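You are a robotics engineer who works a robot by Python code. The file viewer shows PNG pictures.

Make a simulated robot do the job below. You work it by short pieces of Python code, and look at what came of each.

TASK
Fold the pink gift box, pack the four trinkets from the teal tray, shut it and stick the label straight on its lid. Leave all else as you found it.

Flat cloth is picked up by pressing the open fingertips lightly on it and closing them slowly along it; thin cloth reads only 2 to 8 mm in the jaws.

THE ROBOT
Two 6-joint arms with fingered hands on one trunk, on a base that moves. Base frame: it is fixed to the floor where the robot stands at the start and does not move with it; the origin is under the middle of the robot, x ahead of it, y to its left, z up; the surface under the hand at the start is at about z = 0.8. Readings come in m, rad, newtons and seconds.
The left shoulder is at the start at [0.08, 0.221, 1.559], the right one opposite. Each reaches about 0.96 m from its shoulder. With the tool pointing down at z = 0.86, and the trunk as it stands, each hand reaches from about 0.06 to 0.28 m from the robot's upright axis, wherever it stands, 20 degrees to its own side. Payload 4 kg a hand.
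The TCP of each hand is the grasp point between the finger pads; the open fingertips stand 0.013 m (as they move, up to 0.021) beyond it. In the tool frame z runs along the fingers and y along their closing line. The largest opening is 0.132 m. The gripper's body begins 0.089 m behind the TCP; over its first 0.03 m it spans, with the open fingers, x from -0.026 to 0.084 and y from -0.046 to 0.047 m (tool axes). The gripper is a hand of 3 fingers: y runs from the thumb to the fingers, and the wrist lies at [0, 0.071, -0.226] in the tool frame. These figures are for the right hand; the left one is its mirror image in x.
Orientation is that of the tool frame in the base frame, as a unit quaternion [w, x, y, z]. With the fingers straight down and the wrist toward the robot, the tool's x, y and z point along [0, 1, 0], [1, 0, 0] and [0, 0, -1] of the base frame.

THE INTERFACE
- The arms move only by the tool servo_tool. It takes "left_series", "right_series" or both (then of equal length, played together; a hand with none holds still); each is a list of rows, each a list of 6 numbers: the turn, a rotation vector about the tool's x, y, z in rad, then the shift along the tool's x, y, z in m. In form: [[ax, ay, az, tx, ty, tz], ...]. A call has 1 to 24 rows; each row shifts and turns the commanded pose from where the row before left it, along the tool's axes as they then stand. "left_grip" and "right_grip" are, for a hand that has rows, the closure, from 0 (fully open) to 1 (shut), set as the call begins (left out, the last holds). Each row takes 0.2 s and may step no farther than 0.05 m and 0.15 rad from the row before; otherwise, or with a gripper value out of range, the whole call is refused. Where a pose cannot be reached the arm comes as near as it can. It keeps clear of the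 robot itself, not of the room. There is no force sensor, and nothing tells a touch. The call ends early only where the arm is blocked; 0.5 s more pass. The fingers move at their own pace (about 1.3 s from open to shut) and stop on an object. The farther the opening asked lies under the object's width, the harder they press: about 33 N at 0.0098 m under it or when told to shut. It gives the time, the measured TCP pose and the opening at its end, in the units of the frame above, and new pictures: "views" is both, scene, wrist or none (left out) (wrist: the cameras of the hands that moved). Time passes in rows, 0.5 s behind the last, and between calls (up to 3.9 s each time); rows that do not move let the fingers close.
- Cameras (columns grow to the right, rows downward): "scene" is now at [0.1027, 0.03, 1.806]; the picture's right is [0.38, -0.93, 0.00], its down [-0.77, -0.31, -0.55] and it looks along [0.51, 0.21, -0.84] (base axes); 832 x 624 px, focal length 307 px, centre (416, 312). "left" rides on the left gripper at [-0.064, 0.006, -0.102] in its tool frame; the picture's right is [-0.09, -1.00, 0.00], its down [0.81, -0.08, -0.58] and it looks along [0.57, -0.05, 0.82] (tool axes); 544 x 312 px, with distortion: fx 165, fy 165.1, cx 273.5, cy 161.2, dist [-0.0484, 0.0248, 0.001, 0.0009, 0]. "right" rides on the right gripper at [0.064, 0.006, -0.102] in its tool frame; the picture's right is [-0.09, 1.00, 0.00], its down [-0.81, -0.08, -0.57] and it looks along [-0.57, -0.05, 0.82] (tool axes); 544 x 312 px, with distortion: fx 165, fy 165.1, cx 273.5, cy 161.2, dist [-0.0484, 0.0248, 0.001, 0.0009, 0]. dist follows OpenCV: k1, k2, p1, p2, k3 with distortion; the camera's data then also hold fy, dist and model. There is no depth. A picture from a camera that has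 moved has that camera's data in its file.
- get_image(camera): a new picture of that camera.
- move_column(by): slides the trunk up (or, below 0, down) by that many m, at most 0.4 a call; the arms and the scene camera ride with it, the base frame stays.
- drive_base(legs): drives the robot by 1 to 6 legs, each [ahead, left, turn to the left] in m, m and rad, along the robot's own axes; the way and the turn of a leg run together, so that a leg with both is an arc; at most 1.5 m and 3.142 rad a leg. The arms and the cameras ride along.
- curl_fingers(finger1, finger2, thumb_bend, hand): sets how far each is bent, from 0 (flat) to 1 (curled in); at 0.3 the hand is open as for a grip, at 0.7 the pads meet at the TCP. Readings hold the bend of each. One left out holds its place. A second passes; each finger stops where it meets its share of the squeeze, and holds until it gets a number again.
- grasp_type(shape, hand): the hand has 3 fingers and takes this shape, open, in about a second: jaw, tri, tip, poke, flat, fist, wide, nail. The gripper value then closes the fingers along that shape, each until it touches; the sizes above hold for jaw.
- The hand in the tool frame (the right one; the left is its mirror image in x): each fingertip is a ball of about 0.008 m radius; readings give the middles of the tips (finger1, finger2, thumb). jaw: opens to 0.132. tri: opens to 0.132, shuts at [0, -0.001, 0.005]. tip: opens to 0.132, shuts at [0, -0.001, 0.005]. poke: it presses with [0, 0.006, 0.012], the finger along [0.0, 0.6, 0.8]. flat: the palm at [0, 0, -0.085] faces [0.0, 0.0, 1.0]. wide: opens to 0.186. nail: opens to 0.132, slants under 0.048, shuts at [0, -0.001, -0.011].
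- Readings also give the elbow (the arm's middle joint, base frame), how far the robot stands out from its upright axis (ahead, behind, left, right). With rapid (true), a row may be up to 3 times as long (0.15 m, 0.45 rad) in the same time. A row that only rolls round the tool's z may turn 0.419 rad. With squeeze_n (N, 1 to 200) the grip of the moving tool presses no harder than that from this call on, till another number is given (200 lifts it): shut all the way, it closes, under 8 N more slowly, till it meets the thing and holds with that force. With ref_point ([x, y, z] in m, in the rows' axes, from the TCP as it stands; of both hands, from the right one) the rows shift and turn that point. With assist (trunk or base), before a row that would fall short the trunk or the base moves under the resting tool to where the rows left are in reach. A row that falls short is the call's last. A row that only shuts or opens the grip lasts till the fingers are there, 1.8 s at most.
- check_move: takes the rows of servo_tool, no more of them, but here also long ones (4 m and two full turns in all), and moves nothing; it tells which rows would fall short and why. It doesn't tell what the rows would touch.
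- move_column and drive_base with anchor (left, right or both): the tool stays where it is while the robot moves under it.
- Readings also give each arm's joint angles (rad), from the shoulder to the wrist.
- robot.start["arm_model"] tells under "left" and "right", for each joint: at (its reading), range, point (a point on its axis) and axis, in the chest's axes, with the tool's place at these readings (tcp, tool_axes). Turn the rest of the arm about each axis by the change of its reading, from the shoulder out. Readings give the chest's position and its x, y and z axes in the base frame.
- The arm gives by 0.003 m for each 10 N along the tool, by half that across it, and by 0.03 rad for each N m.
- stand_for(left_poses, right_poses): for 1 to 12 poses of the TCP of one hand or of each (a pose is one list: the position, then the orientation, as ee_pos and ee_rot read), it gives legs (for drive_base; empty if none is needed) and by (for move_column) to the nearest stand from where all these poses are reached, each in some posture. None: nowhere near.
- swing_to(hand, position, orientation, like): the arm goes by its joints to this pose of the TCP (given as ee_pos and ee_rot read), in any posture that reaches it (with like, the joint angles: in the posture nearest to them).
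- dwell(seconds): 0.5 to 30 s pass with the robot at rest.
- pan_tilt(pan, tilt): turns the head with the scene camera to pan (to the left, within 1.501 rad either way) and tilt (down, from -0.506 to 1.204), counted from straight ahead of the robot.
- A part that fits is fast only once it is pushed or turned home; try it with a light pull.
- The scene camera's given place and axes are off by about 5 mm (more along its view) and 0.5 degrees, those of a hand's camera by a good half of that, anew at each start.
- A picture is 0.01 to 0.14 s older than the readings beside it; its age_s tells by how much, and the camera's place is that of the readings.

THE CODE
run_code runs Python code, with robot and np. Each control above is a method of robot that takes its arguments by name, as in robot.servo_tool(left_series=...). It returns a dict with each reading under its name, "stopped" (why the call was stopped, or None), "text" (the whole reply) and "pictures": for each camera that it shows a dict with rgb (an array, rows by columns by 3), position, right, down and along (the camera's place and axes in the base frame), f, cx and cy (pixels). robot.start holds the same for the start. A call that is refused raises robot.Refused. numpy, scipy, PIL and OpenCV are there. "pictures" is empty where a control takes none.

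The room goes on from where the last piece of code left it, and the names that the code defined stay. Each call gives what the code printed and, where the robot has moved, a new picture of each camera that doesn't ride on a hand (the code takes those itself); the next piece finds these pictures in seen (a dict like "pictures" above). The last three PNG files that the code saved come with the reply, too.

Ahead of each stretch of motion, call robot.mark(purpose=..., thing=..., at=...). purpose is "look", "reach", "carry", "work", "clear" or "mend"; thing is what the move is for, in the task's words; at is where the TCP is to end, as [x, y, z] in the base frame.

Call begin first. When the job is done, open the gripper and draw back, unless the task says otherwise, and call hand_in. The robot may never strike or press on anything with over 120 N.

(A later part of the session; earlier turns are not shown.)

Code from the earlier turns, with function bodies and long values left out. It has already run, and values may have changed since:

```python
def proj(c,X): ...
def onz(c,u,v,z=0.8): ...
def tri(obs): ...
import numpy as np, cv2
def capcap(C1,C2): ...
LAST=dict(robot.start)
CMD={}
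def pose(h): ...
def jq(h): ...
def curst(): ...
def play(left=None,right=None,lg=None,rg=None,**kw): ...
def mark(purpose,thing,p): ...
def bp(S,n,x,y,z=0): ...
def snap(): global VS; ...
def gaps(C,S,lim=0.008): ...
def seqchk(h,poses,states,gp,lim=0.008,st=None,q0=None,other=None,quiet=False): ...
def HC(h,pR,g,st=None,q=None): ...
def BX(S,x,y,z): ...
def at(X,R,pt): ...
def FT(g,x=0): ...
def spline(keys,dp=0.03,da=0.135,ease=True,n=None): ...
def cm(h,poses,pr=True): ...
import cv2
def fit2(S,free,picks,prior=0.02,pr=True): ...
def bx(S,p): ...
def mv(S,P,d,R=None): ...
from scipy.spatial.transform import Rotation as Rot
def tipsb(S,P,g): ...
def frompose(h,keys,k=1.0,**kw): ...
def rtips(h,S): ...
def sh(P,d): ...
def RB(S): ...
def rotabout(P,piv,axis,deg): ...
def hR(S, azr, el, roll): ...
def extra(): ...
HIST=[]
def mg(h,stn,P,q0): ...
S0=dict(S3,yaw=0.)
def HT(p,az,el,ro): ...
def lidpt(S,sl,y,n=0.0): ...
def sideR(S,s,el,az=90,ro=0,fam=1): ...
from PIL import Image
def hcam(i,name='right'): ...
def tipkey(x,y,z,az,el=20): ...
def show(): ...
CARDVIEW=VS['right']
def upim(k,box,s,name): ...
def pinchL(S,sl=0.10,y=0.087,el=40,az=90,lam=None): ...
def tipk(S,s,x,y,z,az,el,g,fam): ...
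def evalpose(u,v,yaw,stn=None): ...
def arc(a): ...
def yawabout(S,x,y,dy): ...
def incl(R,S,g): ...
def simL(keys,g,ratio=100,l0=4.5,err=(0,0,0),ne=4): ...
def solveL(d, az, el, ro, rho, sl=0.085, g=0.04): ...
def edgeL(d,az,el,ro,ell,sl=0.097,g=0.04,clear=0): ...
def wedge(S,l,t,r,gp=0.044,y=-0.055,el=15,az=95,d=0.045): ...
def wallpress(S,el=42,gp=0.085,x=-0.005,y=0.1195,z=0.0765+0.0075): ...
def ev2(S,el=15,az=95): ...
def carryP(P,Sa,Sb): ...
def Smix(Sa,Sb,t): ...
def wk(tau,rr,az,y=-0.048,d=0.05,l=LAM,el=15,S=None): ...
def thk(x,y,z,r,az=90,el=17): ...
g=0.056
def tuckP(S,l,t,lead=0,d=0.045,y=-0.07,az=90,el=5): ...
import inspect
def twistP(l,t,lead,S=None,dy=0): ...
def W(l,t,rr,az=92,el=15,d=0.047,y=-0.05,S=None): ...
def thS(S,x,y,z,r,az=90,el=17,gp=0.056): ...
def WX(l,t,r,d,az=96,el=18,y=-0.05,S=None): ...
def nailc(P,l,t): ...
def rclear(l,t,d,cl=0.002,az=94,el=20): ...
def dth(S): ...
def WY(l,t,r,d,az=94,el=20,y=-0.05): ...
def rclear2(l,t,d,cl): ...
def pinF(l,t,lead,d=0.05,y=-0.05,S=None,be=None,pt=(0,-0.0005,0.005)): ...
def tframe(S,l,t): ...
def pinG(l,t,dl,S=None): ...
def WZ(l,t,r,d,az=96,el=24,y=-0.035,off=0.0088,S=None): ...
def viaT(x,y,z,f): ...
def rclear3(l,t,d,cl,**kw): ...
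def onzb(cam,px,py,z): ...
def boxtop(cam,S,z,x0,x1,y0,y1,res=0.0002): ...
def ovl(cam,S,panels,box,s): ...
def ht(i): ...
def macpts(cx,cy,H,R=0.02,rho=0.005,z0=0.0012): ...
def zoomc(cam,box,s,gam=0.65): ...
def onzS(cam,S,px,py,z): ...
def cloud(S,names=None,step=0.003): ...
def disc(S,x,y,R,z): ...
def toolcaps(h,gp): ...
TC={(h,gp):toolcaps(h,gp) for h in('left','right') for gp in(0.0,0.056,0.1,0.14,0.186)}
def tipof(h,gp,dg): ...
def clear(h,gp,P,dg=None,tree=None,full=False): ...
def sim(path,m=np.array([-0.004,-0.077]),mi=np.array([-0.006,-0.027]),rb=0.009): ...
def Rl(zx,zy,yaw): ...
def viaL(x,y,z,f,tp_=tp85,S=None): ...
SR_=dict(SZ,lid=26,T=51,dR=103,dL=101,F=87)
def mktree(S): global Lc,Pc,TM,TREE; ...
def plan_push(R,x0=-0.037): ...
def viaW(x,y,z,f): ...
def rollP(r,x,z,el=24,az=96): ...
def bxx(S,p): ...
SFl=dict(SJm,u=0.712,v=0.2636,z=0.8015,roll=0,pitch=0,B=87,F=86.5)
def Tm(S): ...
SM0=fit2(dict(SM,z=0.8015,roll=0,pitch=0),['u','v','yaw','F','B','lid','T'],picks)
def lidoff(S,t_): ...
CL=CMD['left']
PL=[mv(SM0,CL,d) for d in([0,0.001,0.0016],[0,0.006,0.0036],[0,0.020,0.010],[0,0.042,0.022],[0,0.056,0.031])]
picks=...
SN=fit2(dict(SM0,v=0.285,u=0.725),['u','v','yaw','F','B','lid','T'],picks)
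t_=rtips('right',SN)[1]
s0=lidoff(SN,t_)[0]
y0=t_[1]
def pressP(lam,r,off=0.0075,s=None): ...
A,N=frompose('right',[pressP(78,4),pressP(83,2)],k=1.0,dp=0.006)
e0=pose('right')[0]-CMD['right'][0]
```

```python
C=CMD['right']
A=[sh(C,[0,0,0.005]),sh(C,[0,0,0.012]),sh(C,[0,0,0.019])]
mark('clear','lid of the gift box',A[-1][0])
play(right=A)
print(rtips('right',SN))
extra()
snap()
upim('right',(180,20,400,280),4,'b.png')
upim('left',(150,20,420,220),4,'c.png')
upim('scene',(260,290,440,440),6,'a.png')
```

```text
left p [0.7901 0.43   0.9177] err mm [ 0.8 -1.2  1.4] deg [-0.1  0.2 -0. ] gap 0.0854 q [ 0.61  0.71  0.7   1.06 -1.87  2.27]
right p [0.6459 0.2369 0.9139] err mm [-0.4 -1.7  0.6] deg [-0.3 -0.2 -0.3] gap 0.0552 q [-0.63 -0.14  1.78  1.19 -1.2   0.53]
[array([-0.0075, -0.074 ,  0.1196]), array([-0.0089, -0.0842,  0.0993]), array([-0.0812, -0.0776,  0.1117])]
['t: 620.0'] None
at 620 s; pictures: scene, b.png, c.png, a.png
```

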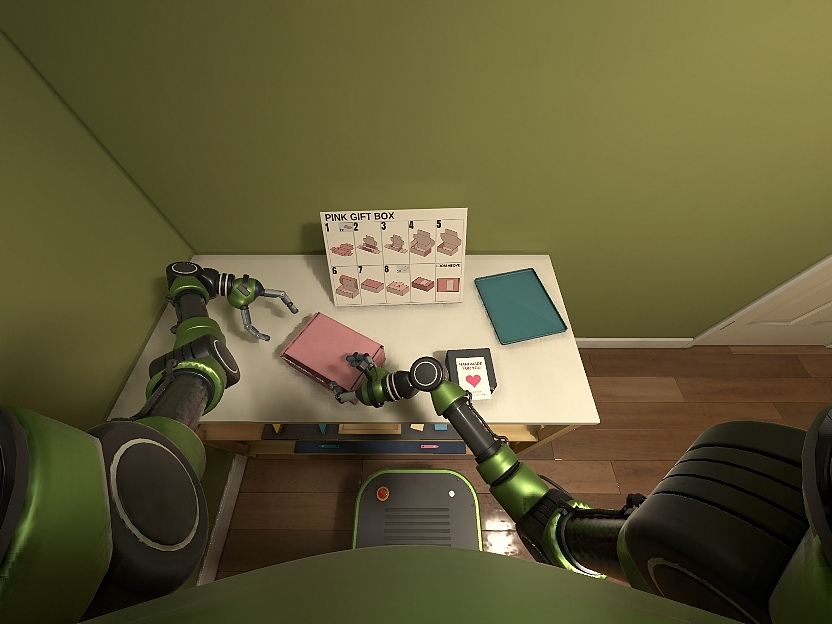

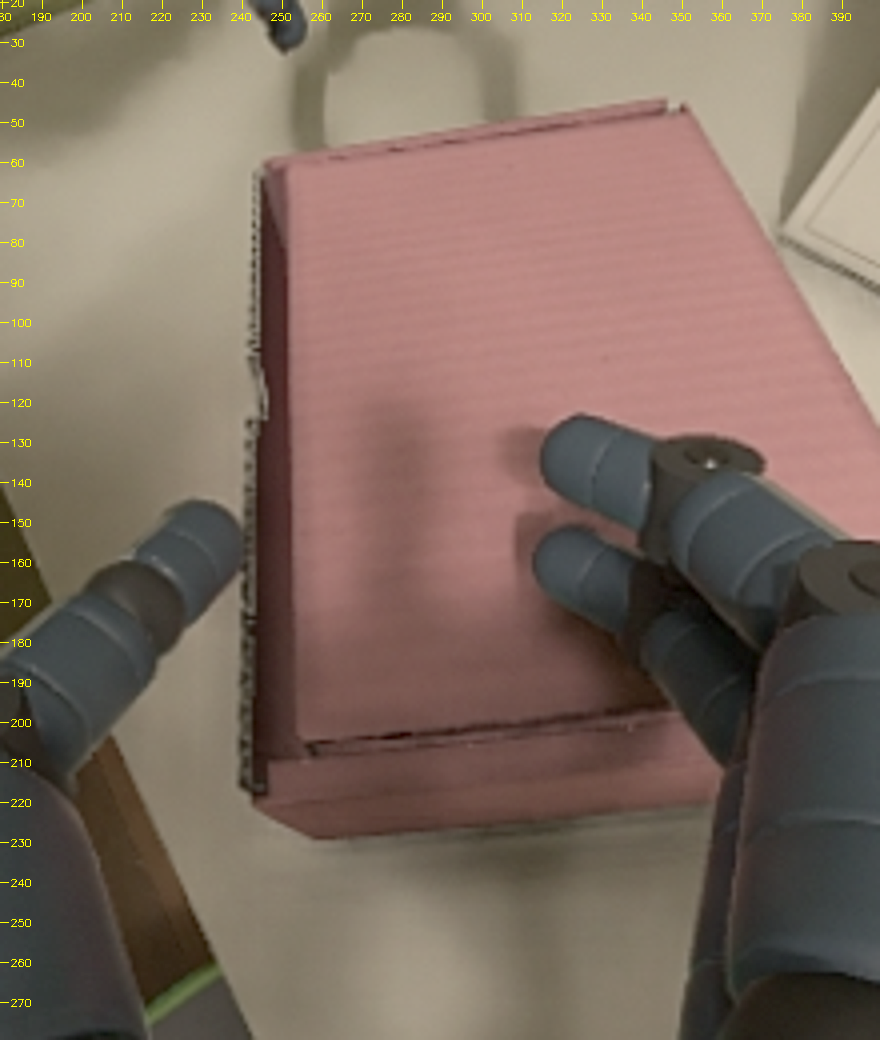

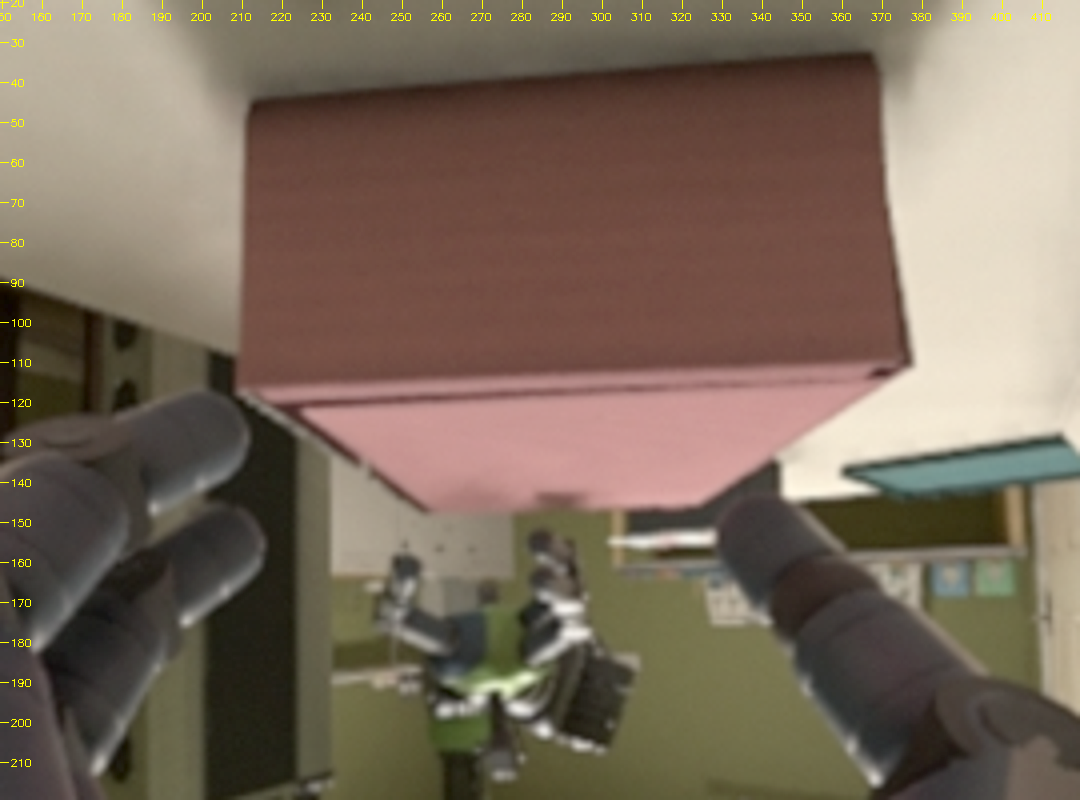

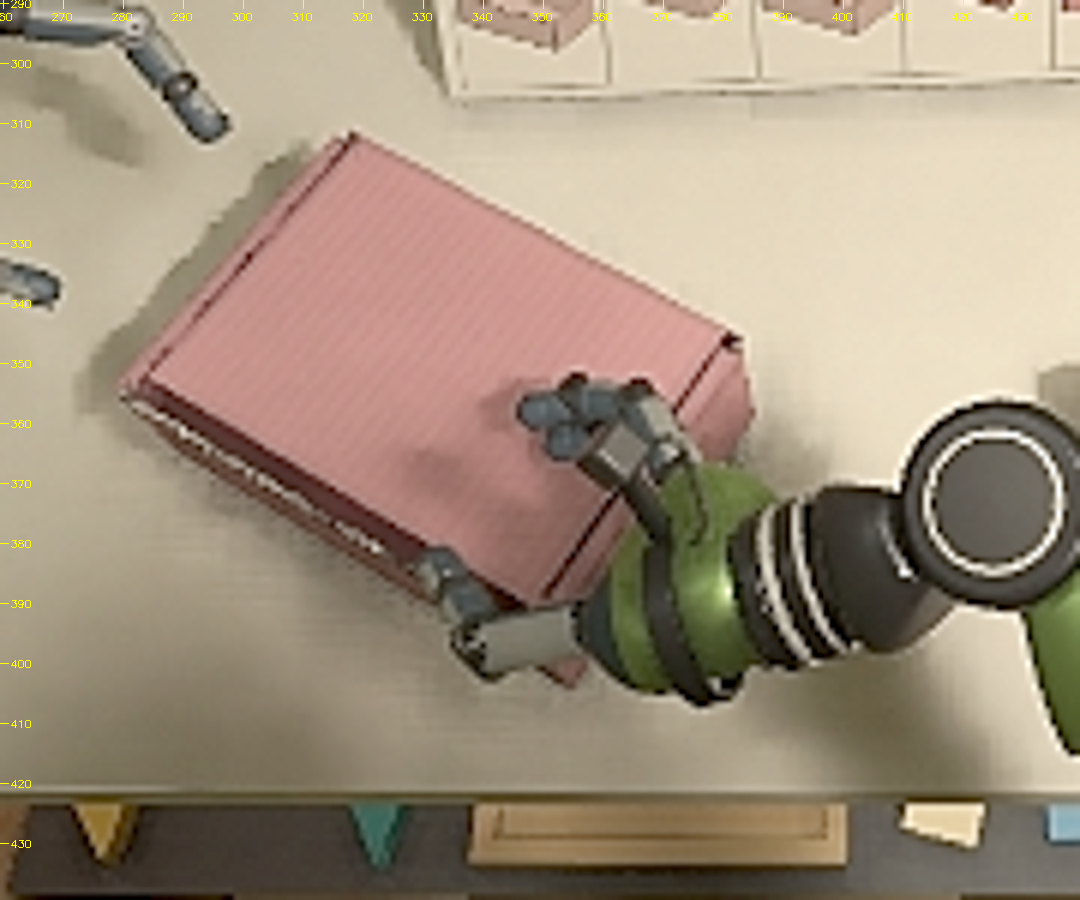

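```python
print([(i,ht(i)) for i in range(len(HIST)-22,len(HIST))])
print(type(CARDVIEW))
def cardrect(cam,name=None,res=0.0003,tilt=None,u0=0.93):
    # card plane: bottom edge at u0, leaning back
    a=np.radians(tilt);ss=np.arange(0.19,-0.005,-res);vs=np.arange(0.16,-0.12,-res);Sg_,V=np.meshgrid(ss,vs,indexing='ij')
    Pw=np.stack([u0+Sg_*np.sin(a),V,0.801+Sg_*np.cos(a)],-1).reshape(-1,3)
    Q=proj(cam,Pw).reshape(*V.shape,2).astype(np.float32)
    im=cv2.remap(cam['rgb'],Q[...,0],Q[...,1],cv2.INTER_CUBIC);return (255*(im/255.)**0.8).astype(np.uint8)
i590=[i for i in range(len(HIST)) if abs(ht(i)-590.8)<0.1][0]
ims=[cardrect(hcam(i590,'right'),tilt=15),cardrect(VS['scene'],tilt=15)]
Image.fromarray(np.vstack(ims)).save('a.png')
```

```text
[(155, 567.5), (156, 569.3), (157, 572.0), (158, 573.6), (159, 575.9), (160, 579.2), (161, 581.7), (162, 584.2), (163, 588.0), (164, 590.8), (165, 593.1), (166, 595.4), (167, 599.4), (168, 602.0), (169, 605.6), (170, 608.1), (171, 613.3), (172, 613.3), (173, 614.9), (174, 616.5), (175, 618.9), (176, 620.0)]
<class 'dict'>
at 620 s; pictures: a.png
```

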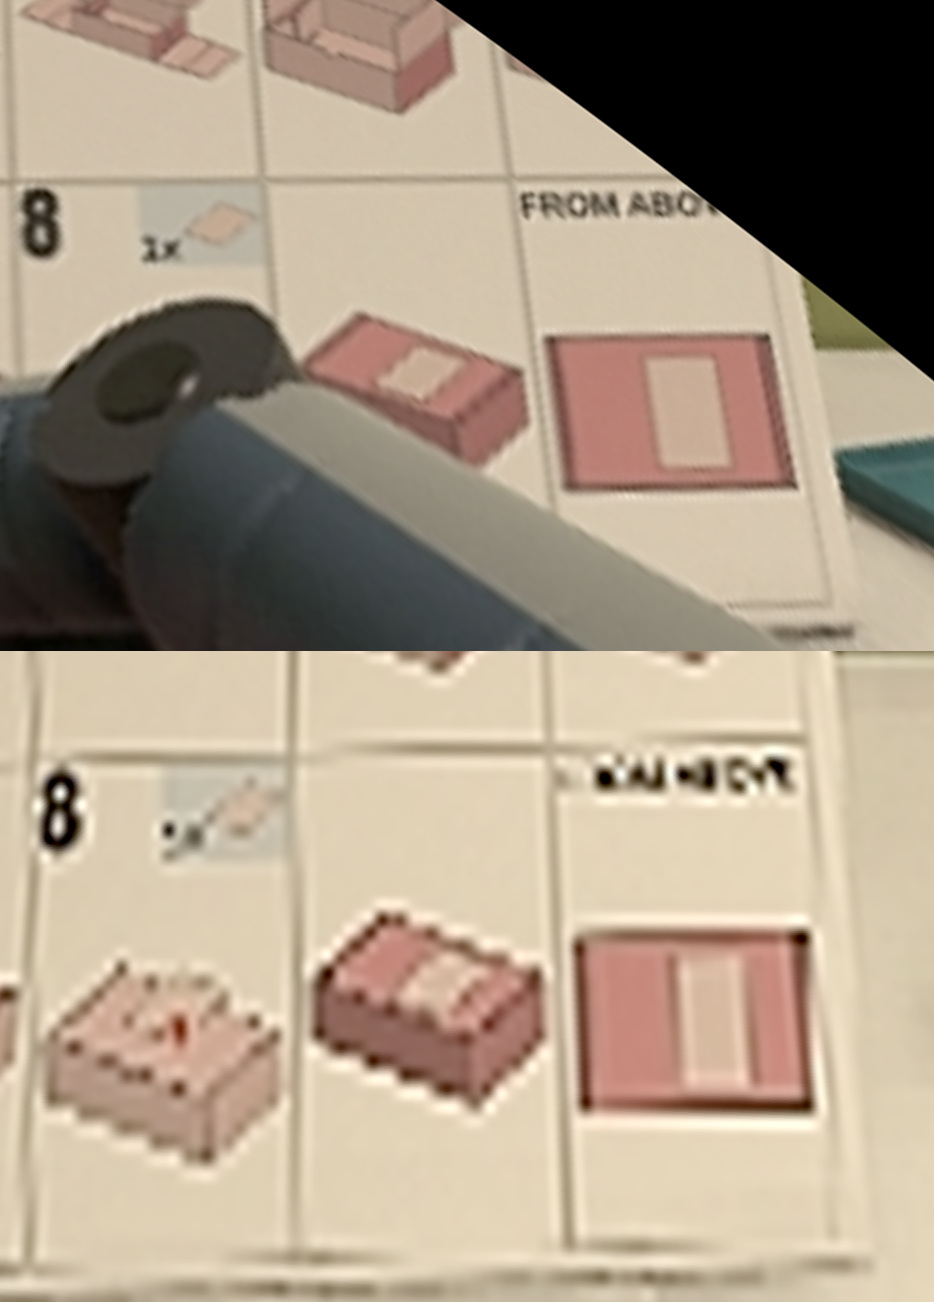

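```python
Xl=np.array([0.63,-0.093,0.876]);c2=[]
for i in range(len(HIST)):
    for nm in('right','left'):
        cam=hcam(i,nm)
        if cam is None: continue
        try:
            cp=np.array(cam['position']);d=np.linalg.norm(cp-Xl);al=np.array(cam['along'])@(Xl-cp)/d
            if al>0.6:
                px=proj(cam,Xl)
                if 30<px[0]<514 and 20<px[1]<290: c2.append((round(d,3),i,nm,ht(i),np.round(cp,2).tolist(),np.round(px).tolist()))
        except Exception as ex: pass
c2.sort();print(*c2[:14],sep='\n')
sel=[];st_=set()
for x in c2:
    if x[3] not in st_: st_.add(x[3]);sel.append(x)
tiles=[]
for x in sel[:6]:
    a=np.array(Image.fromarray(hcam(x[1],x[2])['rgb']).resize((816,468),Image.BICUBIC)).copy();cv2.putText(a,'%d %s %.0f'%x[1:4],(4,16),0,0.6,(255,255,0),1);tiles.append(a)
Image.fromarray(np.vstack([np.hstack(tiles[i:i+2]) for i in range(0,6,2)])).save('a.png')
upim('scene',(430,335,510,415),12,'b.png')
```

```text
(np.float64(0.123), 82, 'right', 450.1, [0.63, -0.14, 0.99], [339.0, 64.0])
(np.float64(0.141), 83, 'right', 452.7, [0.63, -0.15, 1.01], [332.0, 68.0])
(np.float64(0.141), 84, 'right', 452.7, [0.63, -0.15, 1.01], [332.0, 68.0])
(np.float64(0.159), 81, 'right', 448.3, [0.63, -0.15, 1.03], [342.0, 65.0])
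(np.float64(0.259), 121, 'right', 523.6, [0.61, 0.08, 1.07], [460.0, 235.0])
(np.float64(0.259), 122, 'right', 523.6, [0.61, 0.08, 1.07], [460.0, 235.0])
(np.float64(0.308), 53, 'right', 362.5, [0.45, 0.11, 1.02], [299.0, 198.0])
(np.float64(0.439), 67, 'left', 399.4, [0.67, 0.34, 0.87], [382.0, 119.0])
(np.float64(0.44), 66, 'left', 398.2, [0.67, 0.34, 0.87], [382.0, 121.0])
(np.float64(0.447), 65, 'left', 395.3, [0.67, 0.35, 0.89], [380.0, 120.0])
(np.float64(0.447), 68, 'left', 400.8, [0.67, 0.35, 0.89], [380.0, 120.0])
(np.float64(0.447), 69, 'left', 400.8, [0.67, 0.35, 0.89], [380.0, 120.0])
(np.float64(0.452), 166, 'left', 595.4, [0.64, 0.35, 0.99], [387.0, 243.0])
(np.float64(0.462), 167, 'left', 599.4, [0.65, 0.36, 0.98], [393.0, 241.0])
at 620 s; pictures: a.png, b.png
```

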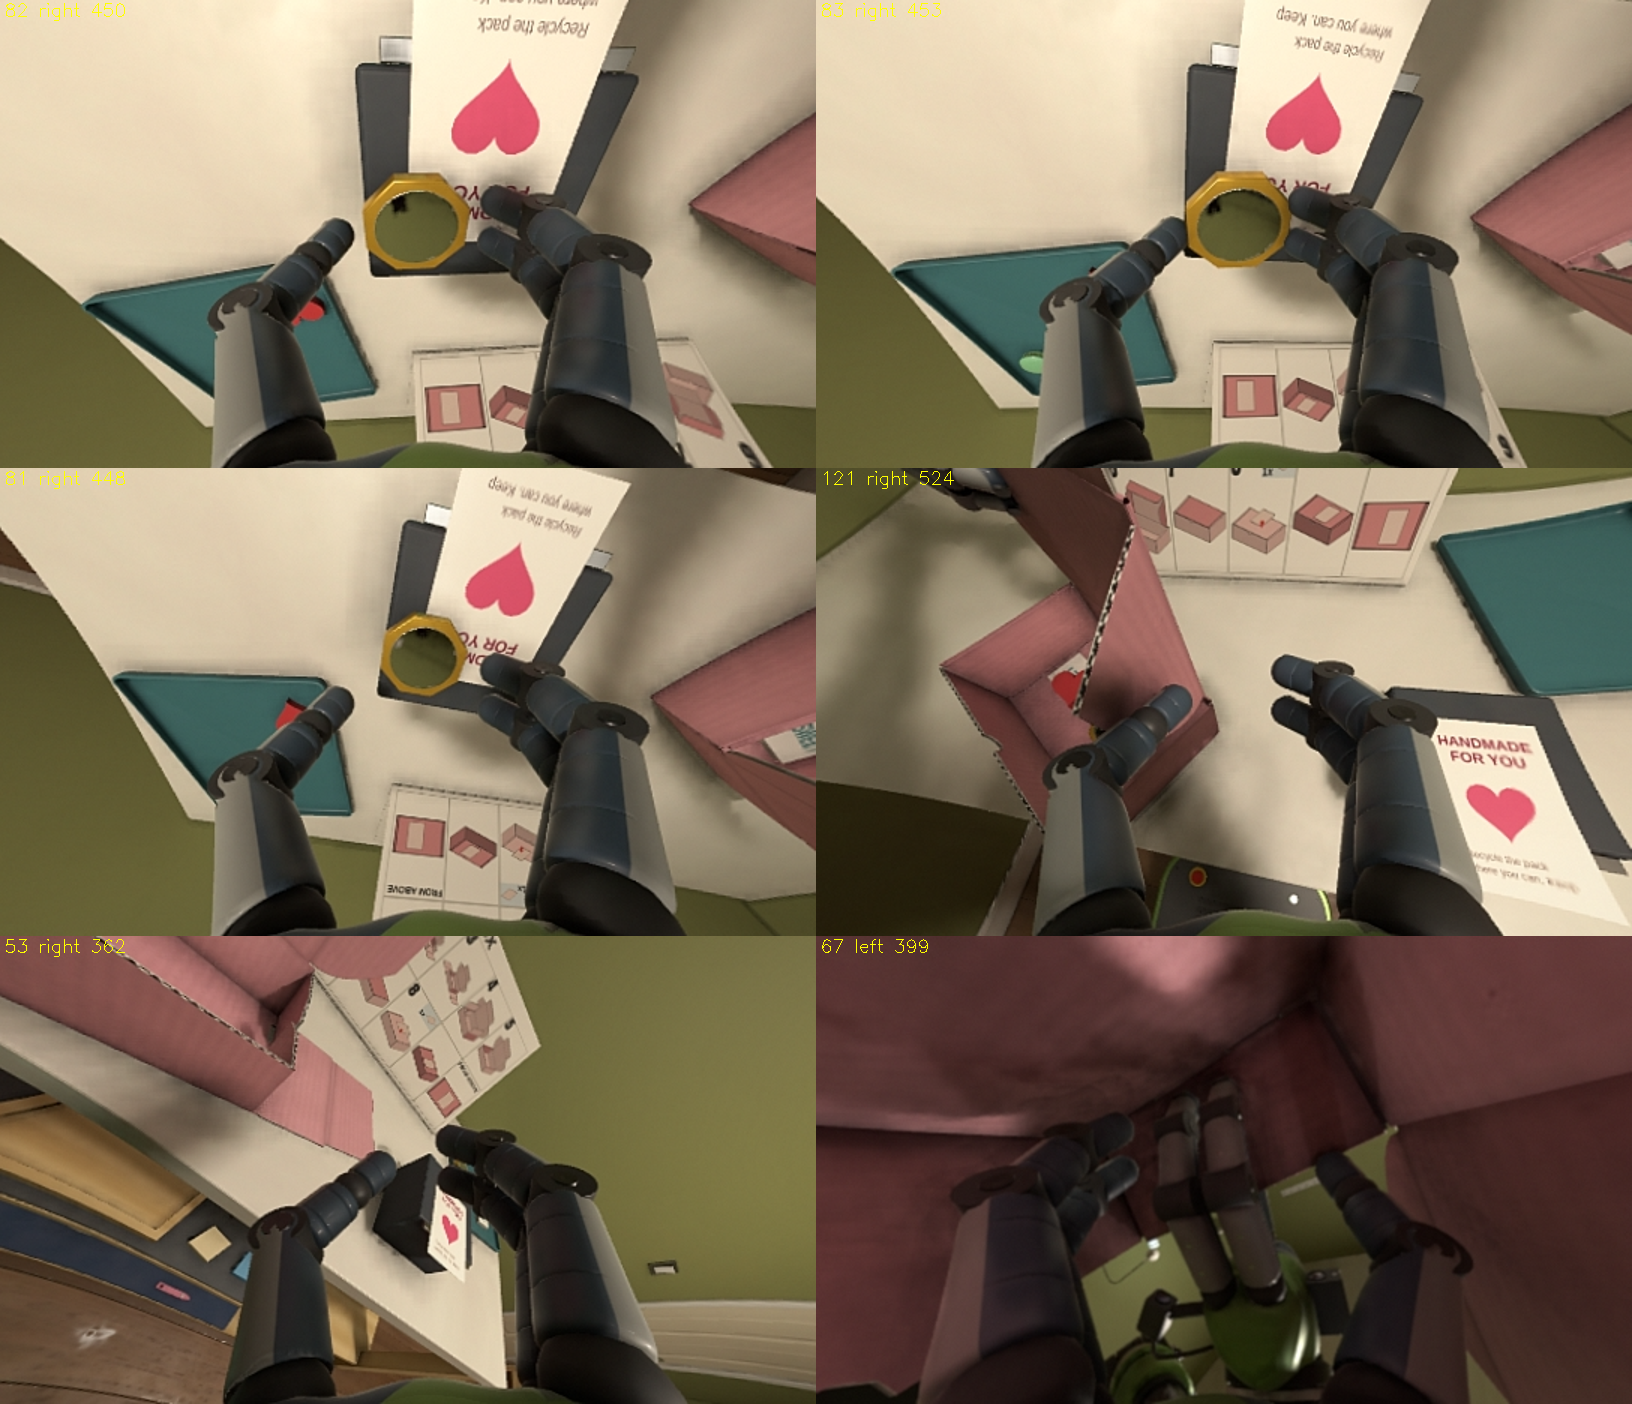

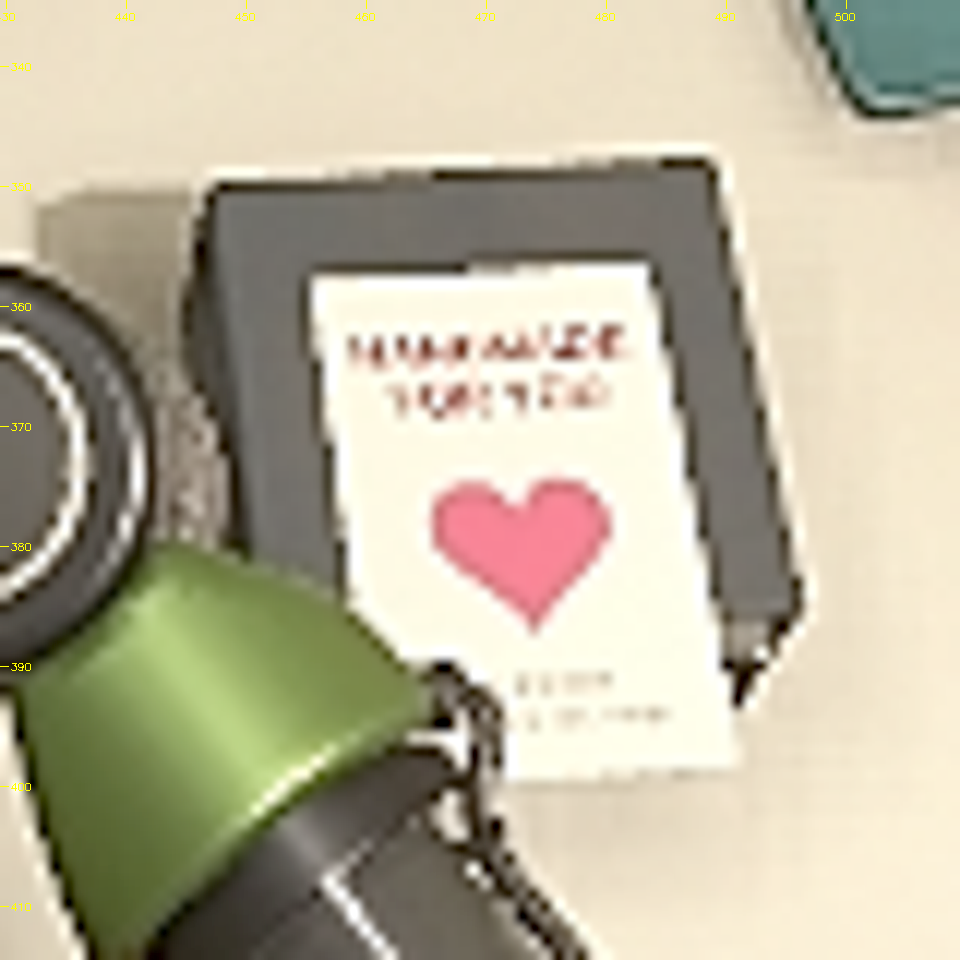

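```python
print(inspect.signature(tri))
def ray(cam,px,py):
    a=onz(cam,px,py,0.80);o=np.array(cam['position']);d=a-o;return o,d/np.linalg.norm(d)
def tri2(obs):
    A=np.zeros((3,3));b=np.zeros(3);R_=[]
    for cam,px,py in obs:
        o,d=ray(cam,px,py);M=np.eye(3)-np.outer(d,d);A+=M;b+=M@o;R_.append((o,M))
    X=np.linalg.solve(A,b);return np.round(X,4),[round(float(np.linalg.norm(M@(X-o))*1000),1) for o,M in R_]
sc=VS['scene']
print('far right',tri2([(sc,483.5,356.3),(hcam(121),478.7,171.3)]))
print('near right',tri2([(sc,491.5,398.3),(hcam(121),542,304.7),(hcam(53),310.7,230)]))
print('near left',tri2([(hcam(81),420.7,9.3),(hcam(53),285.3,211.3)]))
for px in[(455.3,357.7),(483.5,356.3),(491.5,398.3)]: print(np.round(onz(sc,*px,0.8765),4))
for el in(0,5,10):
    for u in(0.56,0.597):
        P=HT([u,-0.094,0.877],182.3,el,0);m,q_=mg('right',curst(),P,jq('right'));print(el,u,round(m,2),np.round(q_,2))
SL_=dict(SN,lid=92.5,T=85)
for th_ in(15,25,35):
    far=BX(SL_,0.062,-0.0194,0.077);R=hR(SL_,180,th_,0);P=(far-R@np.array([0,0,0.107]),R)
    m,q_=mg('right',curst(),P,jq('right'));G=gaps(HC('right',P,0.0,q=q_),SL_,0.02)
    print(th_,np.round(P[0],3),round(m,2),np.round(q_,2),{kk[0]+'-'+kk[1]:round(float(v)*1000,1) for kk,v in G.items()},capcap(HC('right',P,0.0,q=q_),HC('left',pose('left'),0.085)))
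```

```text
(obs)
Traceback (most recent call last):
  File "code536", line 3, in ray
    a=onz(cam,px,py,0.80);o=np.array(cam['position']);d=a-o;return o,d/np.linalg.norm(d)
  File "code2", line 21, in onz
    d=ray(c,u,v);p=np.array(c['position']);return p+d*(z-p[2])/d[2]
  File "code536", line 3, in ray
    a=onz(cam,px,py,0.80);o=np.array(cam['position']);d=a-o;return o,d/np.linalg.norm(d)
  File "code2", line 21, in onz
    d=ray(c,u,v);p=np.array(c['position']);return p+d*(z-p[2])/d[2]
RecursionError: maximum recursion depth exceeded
at 620 s; pictures: none, as the robot has not moved
```

```python
def ray(c,u,v):
    K=np.array([[c['f'],0,c['cx']],[0,c.get('fy',c['f']),c['cy']],[0,0,1.]]);D=np.array(c.get('dist',[0,0,0,0,0]) if c.get('dist') is not None else [0,0,0,0,0],float)
    x,y=cv2.undistortPointsIter(np.array([[[float(u),float(v)]]]),K,D,None,None,(cv2.TERM_CRITERIA_COUNT|cv2.TERM_CRITERIA_EPS,60,1e-9))[0,0]
    d=x*np.array(c['right'])+y*np.array(c['down'])+np.array(c['along']);return d/np.linalg.norm(d)
for cam in(VS['scene'],VS['right'],hcam(121)):
    for px in((480,250),(100,40)):
        print(np.round(proj(cam,np.array(cam['position'])+0.3*ray(cam,*px)),2),end=' ')
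print()
print('check (was [0.0198 -0.0591])',np.round(onzS(hcam(167,'left'),SR_,394.5,122,0.012),4))
def tri2(obs):
    A=np.zeros((3,3));b=np.zeros(3);R_=[]
    for cam,px,py in obs:
        o=np.array(cam['position']);d=ray(cam,px,py);M=np.eye(3)-np.outer(d,d);A+=M;b+=M@o;R_.append((o,M))
    X=np.linalg.solve(A,b);return np.round(X,4),[round(float(np.linalg.norm(M@(X-o))*1000),1) for o,M in R_]
sc=VS['scene']
print('far right',tri2([(sc,483.5,356.3),(hcam(121),478.7,171.3)]))
print('near right',tri2([(sc,491.5,398.3),(hcam(121),542,304.7),(hcam(53),310.7,230)]))
print('near left',tri2([(hcam(81),420.7,9.3),(hcam(53),285.3,211.3)]))
for px in[(455.3,357.7),(483.5,356.3),(491.5,398.3)]: print(np.round(onz(sc,*px,0.8765),4))
for el in(0,5,10):
    for u in(0.56,0.597):
        P=HT([u,-0.094,0.877],182.3,el,0);m,q_=mg('right',curst(),P,jq('right'));print(el,u,round(m,2),np.round(q_,2))
SL_=dict(SN,lid=92.5,T=85)
for th_ in(15,25,35):
    far=BX(SL_,0.062,-0.0194,0.077);R=hR(SL_,180,th_,0);P=(far-R@np.array([0,0,0.107]),R)
    m,q_=mg('right',curst(),P,jq('right'));G=gaps(HC('right',P,0.0,q=q_),SL_,0.02)
    print(th_,np.round(P[0],3),round(m,2),np.round(q_,2),{kk[0]+'-'+kk[1]:round(float(v)*1000,1) for kk,v in G.items()},capcap(HC('right',P,0.0,q=q_),HC('left',pose('left'),0.085)))
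```

```text
[480.01 249.99] [100.02  40.  ] [480.01 250.01] [100.    39.97] [479.96 250.  ] [100.02  40.  ] 
check (was [0.0198 -0.0591]) [ 0.0198 -0.0591  0.012 ]
far right (array([ 0.7063, -0.1318,  0.8712]), [0.8, 0.8])
near right (array([ 0.5902, -0.135 ,  0.8757]), [1.6, 2.4, 1.9])
near left (array([ 0.5862, -0.0596,  0.875 ]), [2.7, 2.7])
[ 0.7013 -0.0531  0.8765]
[ 0.7048 -0.1306  0.8765]
[ 0.5893 -0.1364  0.8765]
0 0.56 0.35 [-1.52 -0.78  1.96 -0.93 -1.25  1.82]
0 0.597 0.4 [-1.01 -0.76  1.96 -0.96 -0.88  1.48]
5 0.56 0.35 [-1.41 -0.81  2.03 -0.84 -1.19  1.68]
5 0.597 0.38 [-0.94 -0.77  2.02 -0.8  -0.87  1.3 ]
10 0.56 0.33 [-1.29 -0.82  2.1  -0.73 -1.13  1.52]
10 0.597 0.38 [-0.86 -0.77  2.08 -0.64 -0.9   1.11]
15 [0.68  0.29  0.908] 0.44 [-1.27  0.63  0.78 -0.59 -1.57  1.84] {'th0-F': 5.3, 'th0-T': 17.3, 'th1-F': -1.6, 'th1-lid': -2.6, 'th1-T': -0.8, 'th2-F': 12.6, 'th2-lid': -0.1, 'th2-T': 3.5} (np.float64(-0.003), 'wrist', 'elbow')
25 [0.686 0.287 0.925] 0.34 [-1.22  0.57  1.03 -0.43 -1.67  1.7 ] {'th1-lid': 19.8} (np.float64(-0.046), 'wrist', 'elbow')
35 [0.694 0.282 0.941] 0.24 [-1.15  0.55  1.19 -0.26 -1.76  1.62] {} (np.float64(-0.058), 'wrist', 'elbow')
at 620 s; pictures: none, as the robot has not moved
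```

```python
LAB_L,LAB_W=0.114,0.076
def labframe(c0,yaw,pitch=0):
    R=Rot.from_euler('z',yaw,degrees=True).as_matrix()@Rot.from_euler('y',pitch,degrees=True).as_matrix();return np.array(c0,float),R
def handinlab(beta,dep=0.013,yo=0.0):
    R=hR(S0,180+beta,0,0);X=np.array([-LAB_L/2+dep,yo,0]);return at(X,R,[0,-0.0005,0.0045])
def comp(F,P): return (F[0]+F[1]@P[0],F[1]@P[1])
FD=labframe([0.646,-0.0955,0.876],2.5)
def layframe(th_,S=None,xc=0.005,yc=-0.0194,dz=0.0):
    S=S or SL_;R=RB(S)@Rot.from_euler('y',th_,degrees=True).as_matrix();far=BX(S,xc+LAB_L/2,yc,0.0768+dz);return (far-R@np.array([LAB_L/2,0,0]),R)
TC[('left',0.0)]=toolcaps('left',0.0)
def pinP(el,az,x=0.050,y=-0.0194,z=0.086,ro=0): return at(BX(SL_,x,y,z),sideR(SL_,1,el,az,ro,1),FT(0.0,-0.012))
for beta in(30,45,55):
    Hl=handinlab(beta);P=comp(FD,Hl);m,q_=mg('right',curst(),P,jq('right'));P0=sh(P,-0.04*FD[1][:,0]);m0,q0_=mg('right',curst(),P0,jq('right'))
    print('beta',beta,'disp',round(m,2),round(m0,2),np.round(q_,2))
    for th_ in(18,25):
        P=comp(layframe(th_),Hl);m,q_=mg('right',curst(),P,jq('right'));Cr=HC('right',P,0.0,q=q_);G=gaps(Cr,SL_,0.02)
        o=[]
        for el,az in((45,90),(55,80),(45,70)):
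            PLn=pinP(el,az);ml,ql=mg('left',curst(),PLn,jq('left'));o.append((el,az,round(ml,2),)+tuple(capcap(Cr,HC('left',PLn,0.0,q=ql))))
        print('  ',th_,round(m,2),np.round(q_,2),{kk[0]+'-'+kk[1]:round(float(v)*1000,1) for kk,v in G.items()},o)
```

```text
beta 30 disp 0.44 0.38 [ 0.61 -0.71  1.94  0.95 -1.06 -1.6 ]
   18 0.63 [-1.24  0.22  1.44 -0.53 -1.35  1.34] {'th0-F': 1.5, 'th0-lid': 12.2, 'th0-T': 10.2, 'th1-F': 2.2, 'th1-lid': 1.4, 'th1-T': 3.3, 'th2-lid': 5.4, 'th2-T': 10.7} [(45, 90, 0.28, np.float64(-0.09), 'wrist', 'elbow'), (55, 80, 0.34, np.float64(-0.098), 'wrist', 'elbow'), (45, 70, 0.2, np.float64(-0.085), 'wrist', 'elbow')]
   25 0.61 [-1.19  0.21  1.54 -0.4  -1.4   1.28] {'th0-F': 18.4, 'th1-F': 19.9, 'th1-lid': 17.0, 'th1-T': 19.4} [(45, 90, 0.28, np.float64(-0.068), 'wrist', 'elbow'), (55, 80, 0.34, np.float64(-0.075), 'wrist', 'elbow'), (45, 70, 0.2, np.float64(-0.087), 'wrist', 'elbow')]
beta 45 disp 0.59 0.48 [ 0.71 -0.57  1.89  0.89 -1.39 -1.75]
   18 0.69 [-1.18  0.08  1.59 -0.43 -1.14  1.09] {'th0-F': -3.4, 'th0-lid': 3.6, 'th0-T': 1.6, 'th1-F': -1.9, 'th1-lid': -2.0, 'th1-T': -0.4, 'th2-lid': 4.4, 'th2-T': 11.7} [(45, 90, 0.28, np.float64(-0.034), 'wrist', 'elbow'), (55, 80, 0.34, np.float64(-0.042), 'wrist', 'elbow'), (45, 70, 0.2, np.float64(-0.031), 'wrist', 'elbow')]
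   25 0.74 [-1.13  0.07  1.67 -0.28 -1.19  1.03] {'th0-F': 14.2, 'th0-lid': 13.2, 'th0-T': 14.3, 'th1-F': 15.7, 'th1-lid': 13.4, 'th1-T': 15.4, 'th2-lid': 18.7} [(45, 90, 0.28, np.float64(-0.02), 'wrist', 'elbow'), (55, 80, 0.34, np.float64(-0.029), 'wrist', 'elbow'), (45, 70, 0.2, np.float64(-0.028), 'wrist', 'elbow')]
beta 55 disp 0.46 0.36 [ 0.7  -0.47  1.83  0.86 -1.54 -1.81]
   18 0.76 [-1.11  0.    1.65 -0.31 -0.98  0.87] {'th0-F': -3.6, 'th0-lid': -3.6, 'th0-T': -5.5, 'th1-F': -2.1, 'th1-lid': -5.6, 'th1-T': -4.5, 'th2-lid': 3.5, 'th2-T': 13.0, 'palm-F': 14.1, 'palm-eFR': 18.1, 'palm-SR': 19.5, 'palm-tR': 18.9} [(45, 90, 0.28, np.float64(0.006), 'wrist', 'elbow'), (55, 80, 0.34, np.float64(-0.002), 'wrist', 'elbow'), (45, 70, 0.2, np.float64(0.007), 'wrist', 'elbow')]
   25 0.81 [-1.06 -0.    1.72 -0.15 -1.04  0.81] {'th0-F': 12.1, 'th0-lid': 7.6, 'th0-T': 9.5, 'th1-F': 13.6, 'th1-lid': 9.1, 'th1-T': 11.0, 'th2-lid': 17.5} [(45, 90, 0.28, np.float64(0.018), 'wrist', 'elbow'), (55, 80, 0.34, np.float64(0.009), 'wrist', 'elbow'), (45, 70, 0.2, np.float64(0.01), 'wrist', 'elbow')]
at 620 s; pictures: none, as the robot has not moved
```

```python
import inspect
snap()
for k in VS: print(k, VS[k]['rgb'].shape)
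Image.fromarray(VS['scene']['rgb']).resize((1664,1248),Image.BICUBIC).save('a.png')
Image.fromarray(np.vstack([VS['left']['rgb'],VS['right']['rgb']])).resize((1088,1248),Image.BICUBIC).save('b.png')
print(SN); print(pose('left'),pose('right'))
print(LAB_L,LAB_W,FD)
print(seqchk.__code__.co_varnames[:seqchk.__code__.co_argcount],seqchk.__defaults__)
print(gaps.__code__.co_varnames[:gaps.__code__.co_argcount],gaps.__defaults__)
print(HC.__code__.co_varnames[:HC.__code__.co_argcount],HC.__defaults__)
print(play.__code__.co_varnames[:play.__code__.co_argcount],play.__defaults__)
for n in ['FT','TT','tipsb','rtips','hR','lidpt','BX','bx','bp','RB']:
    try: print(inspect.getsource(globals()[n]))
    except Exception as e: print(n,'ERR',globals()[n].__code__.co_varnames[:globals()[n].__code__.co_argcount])
```

```text
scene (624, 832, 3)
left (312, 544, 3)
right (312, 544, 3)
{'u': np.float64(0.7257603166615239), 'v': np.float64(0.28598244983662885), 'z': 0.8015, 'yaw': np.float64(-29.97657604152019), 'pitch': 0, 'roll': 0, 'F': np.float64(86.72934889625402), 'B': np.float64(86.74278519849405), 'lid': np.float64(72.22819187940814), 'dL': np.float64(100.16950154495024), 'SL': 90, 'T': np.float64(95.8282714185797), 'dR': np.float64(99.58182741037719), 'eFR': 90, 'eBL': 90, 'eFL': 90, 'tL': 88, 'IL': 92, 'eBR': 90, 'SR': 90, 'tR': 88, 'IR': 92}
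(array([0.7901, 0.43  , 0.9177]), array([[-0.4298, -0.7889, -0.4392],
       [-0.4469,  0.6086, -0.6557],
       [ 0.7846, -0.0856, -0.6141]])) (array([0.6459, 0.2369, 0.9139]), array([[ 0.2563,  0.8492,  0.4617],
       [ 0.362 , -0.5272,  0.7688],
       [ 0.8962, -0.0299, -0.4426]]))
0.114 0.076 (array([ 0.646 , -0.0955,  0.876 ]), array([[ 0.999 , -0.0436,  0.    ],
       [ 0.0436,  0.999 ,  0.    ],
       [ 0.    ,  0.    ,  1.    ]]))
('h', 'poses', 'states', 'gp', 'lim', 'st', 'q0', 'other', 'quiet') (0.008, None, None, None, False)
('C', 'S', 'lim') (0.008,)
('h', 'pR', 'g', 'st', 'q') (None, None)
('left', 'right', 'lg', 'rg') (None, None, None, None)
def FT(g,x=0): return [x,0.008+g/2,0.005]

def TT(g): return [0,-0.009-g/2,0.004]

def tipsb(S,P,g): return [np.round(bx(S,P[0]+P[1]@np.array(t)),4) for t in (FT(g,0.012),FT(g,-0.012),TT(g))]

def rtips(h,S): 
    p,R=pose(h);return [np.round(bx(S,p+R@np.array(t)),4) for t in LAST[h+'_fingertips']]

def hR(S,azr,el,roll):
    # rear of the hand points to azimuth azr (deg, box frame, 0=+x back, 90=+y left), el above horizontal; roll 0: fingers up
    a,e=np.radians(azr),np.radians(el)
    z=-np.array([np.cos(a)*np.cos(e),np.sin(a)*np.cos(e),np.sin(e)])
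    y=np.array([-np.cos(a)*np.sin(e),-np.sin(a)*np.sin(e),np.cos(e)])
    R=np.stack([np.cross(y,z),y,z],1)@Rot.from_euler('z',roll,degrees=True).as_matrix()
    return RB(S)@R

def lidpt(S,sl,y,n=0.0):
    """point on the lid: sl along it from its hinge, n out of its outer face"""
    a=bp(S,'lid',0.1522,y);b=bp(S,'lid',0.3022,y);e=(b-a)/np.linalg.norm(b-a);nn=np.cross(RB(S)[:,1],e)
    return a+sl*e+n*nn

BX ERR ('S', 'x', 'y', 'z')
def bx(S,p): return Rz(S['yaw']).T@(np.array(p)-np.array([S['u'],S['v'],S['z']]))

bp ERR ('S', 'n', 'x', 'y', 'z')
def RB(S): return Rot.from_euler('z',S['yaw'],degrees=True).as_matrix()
at 620 s; pictures: a.png, b.png
```

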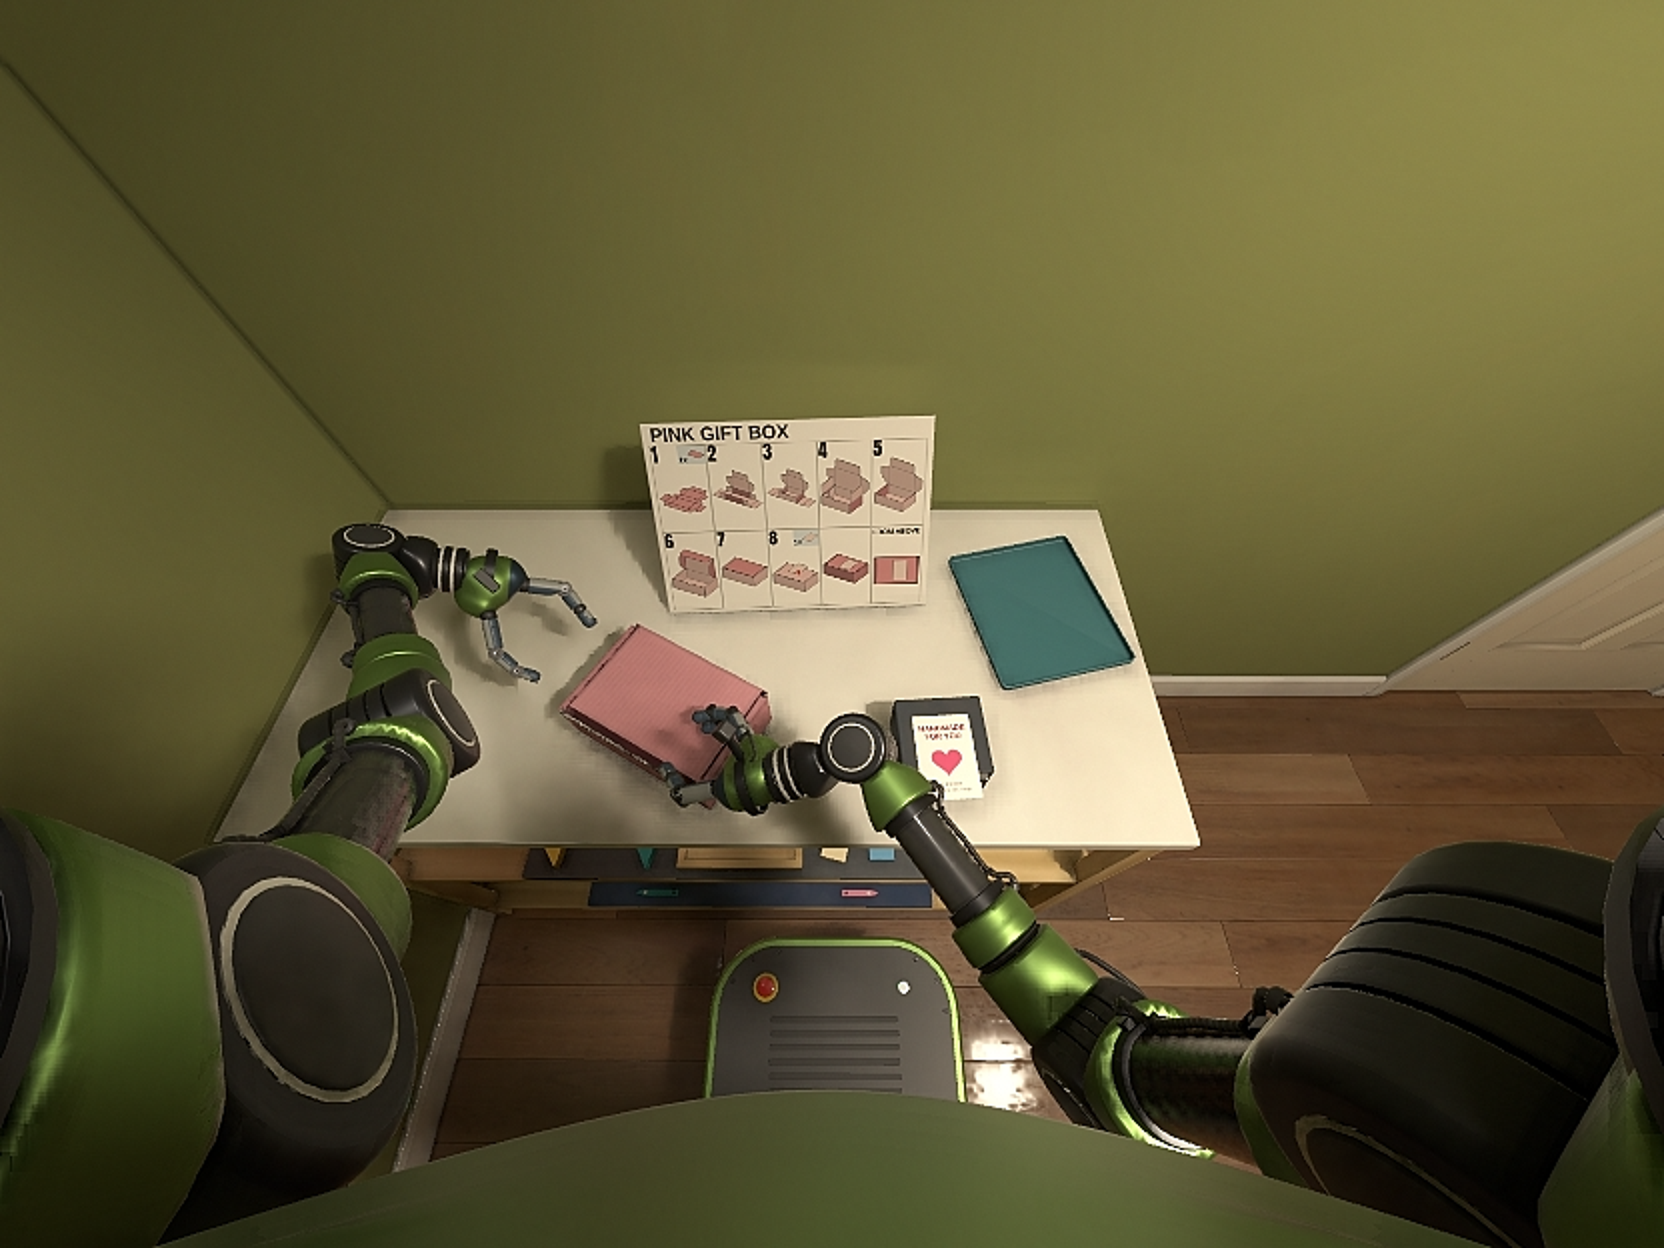

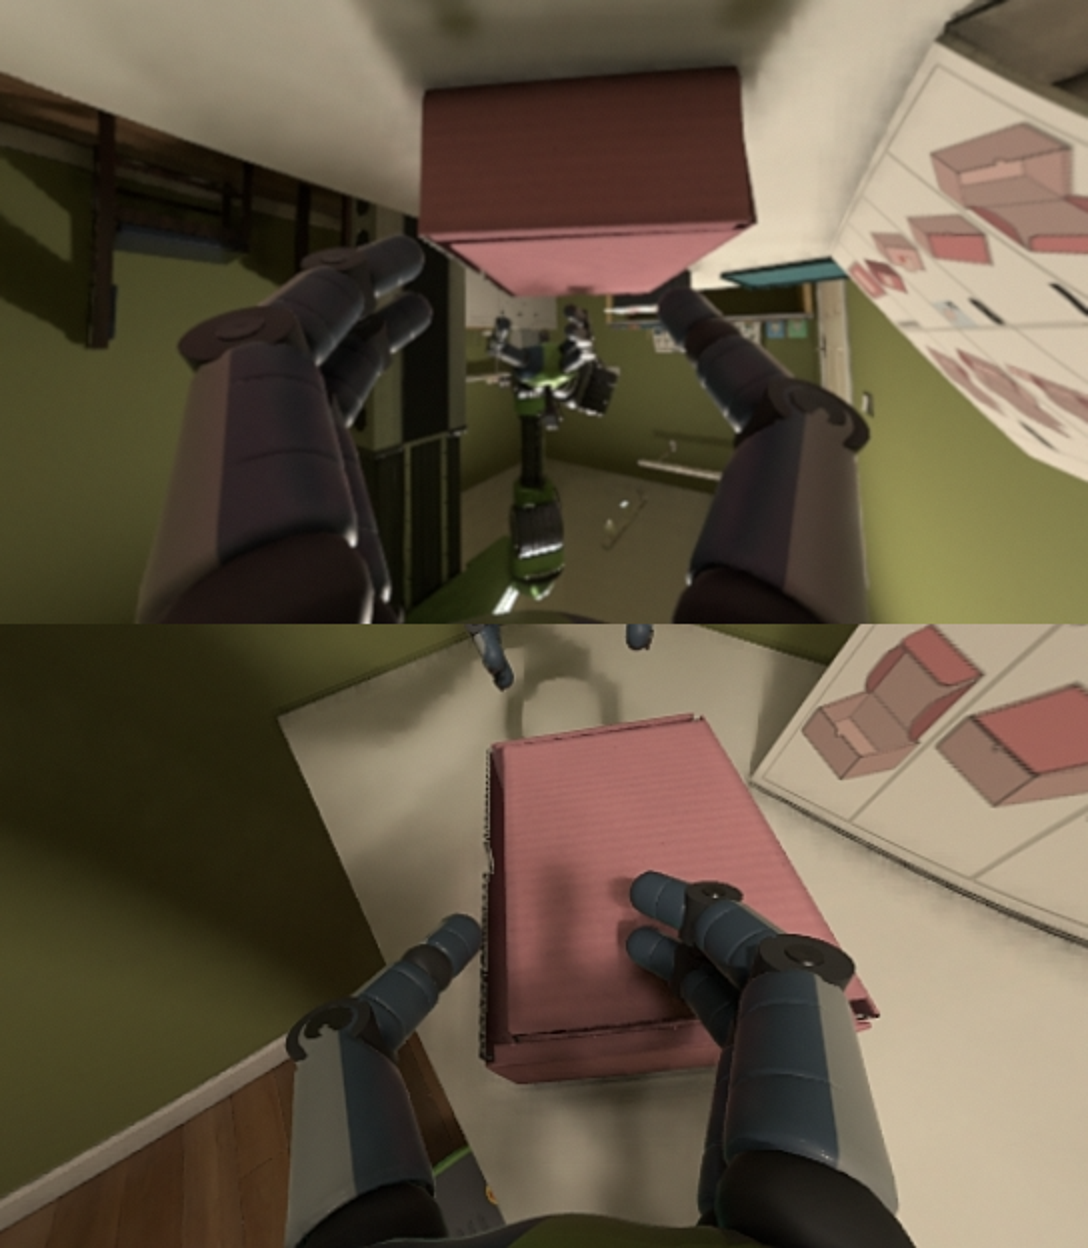

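```python
stn=curst();qL=np.array(jq('left'));qR=np.array(jq('right'));print(qL,qR)
P=comp(layframe(25),handinlab(45));m_,q_=mg('right',stn,P,qR);print(m_,q_)
C1=HC('right',P,0.0,q=q_);print(type(C1),len(C1));print(C1[:3] if isinstance(C1,list) else list(C1.items())[:3])
PL=pinP(45,90);m2,q2=mg('left',stn,PL,qL);print(m2,q2);C2=HC('left',PL,0.0,q=q2);print(capcap(C1,C2))
print([x[0] for x in C1])
print(gaps(C1,SL_,0.02))
print(LAST['right_fingertips'],LAST['left_fingertips'])
```

```text
[ 0.613  0.709  0.702  1.056 -1.873  2.274] [-0.627 -0.141  1.775  1.194 -1.199  0.534]
0.7381474153120664 [-1.1294  0.0727  1.6707 -0.2834 -1.186   1.0292]
<class 'list'> 17
[('f10', array([0.6088, 0.2596, 0.9834]), array([0.6537, 0.2704, 0.98  ]), 0.011), ('f11', array([0.6537, 0.2704, 0.98  ]), array([0.6766, 0.2834, 0.955 ]), 0.0095), ('f12', array([0.6766, 0.2834, 0.955 ]), array([0.6916, 0.2935, 0.9336]), 0.008)]
0.2830450662545996 [ 0.2965  0.2365  1.474   0.9967 -1.6001  2.7189]
(np.float64(-0.02), 'wrist', 'elbow')
['f10', 'f11', 'f12', 'f20', 'f21', 'f22', 'th0', 'th1', 'th2', 'palm', 'body', 'cam', 'neck', 'wrist', 'fore', 'elbow', 'upper']
{('th0', 'F'): np.float64(0.014188634425152908), ('th0', 'lid'): np.float64(0.013228438370015357), ('th0', 'T'): np.float64(0.014278187718432915), ('th1', 'F'): np.float64(0.015688634425152906), ('th1', 'lid'): np.float64(0.013394594229108067), ('th1', 'T'): np.float64(0.015407321339906336), ('th2', 'lid'): np.float64(0.01873972473711922)}
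[[0.0117, 0.0366, 0.005], [-0.011, 0.0362, 0.0048], [0.0, -0.0367, 0.0041]] [[-0.012, 0.0509, 0.0047], [0.0124, 0.0511, 0.0059], [0.0, -0.0525, 0.0038]]
at 620 s; pictures: none, as the robot has not moved
```

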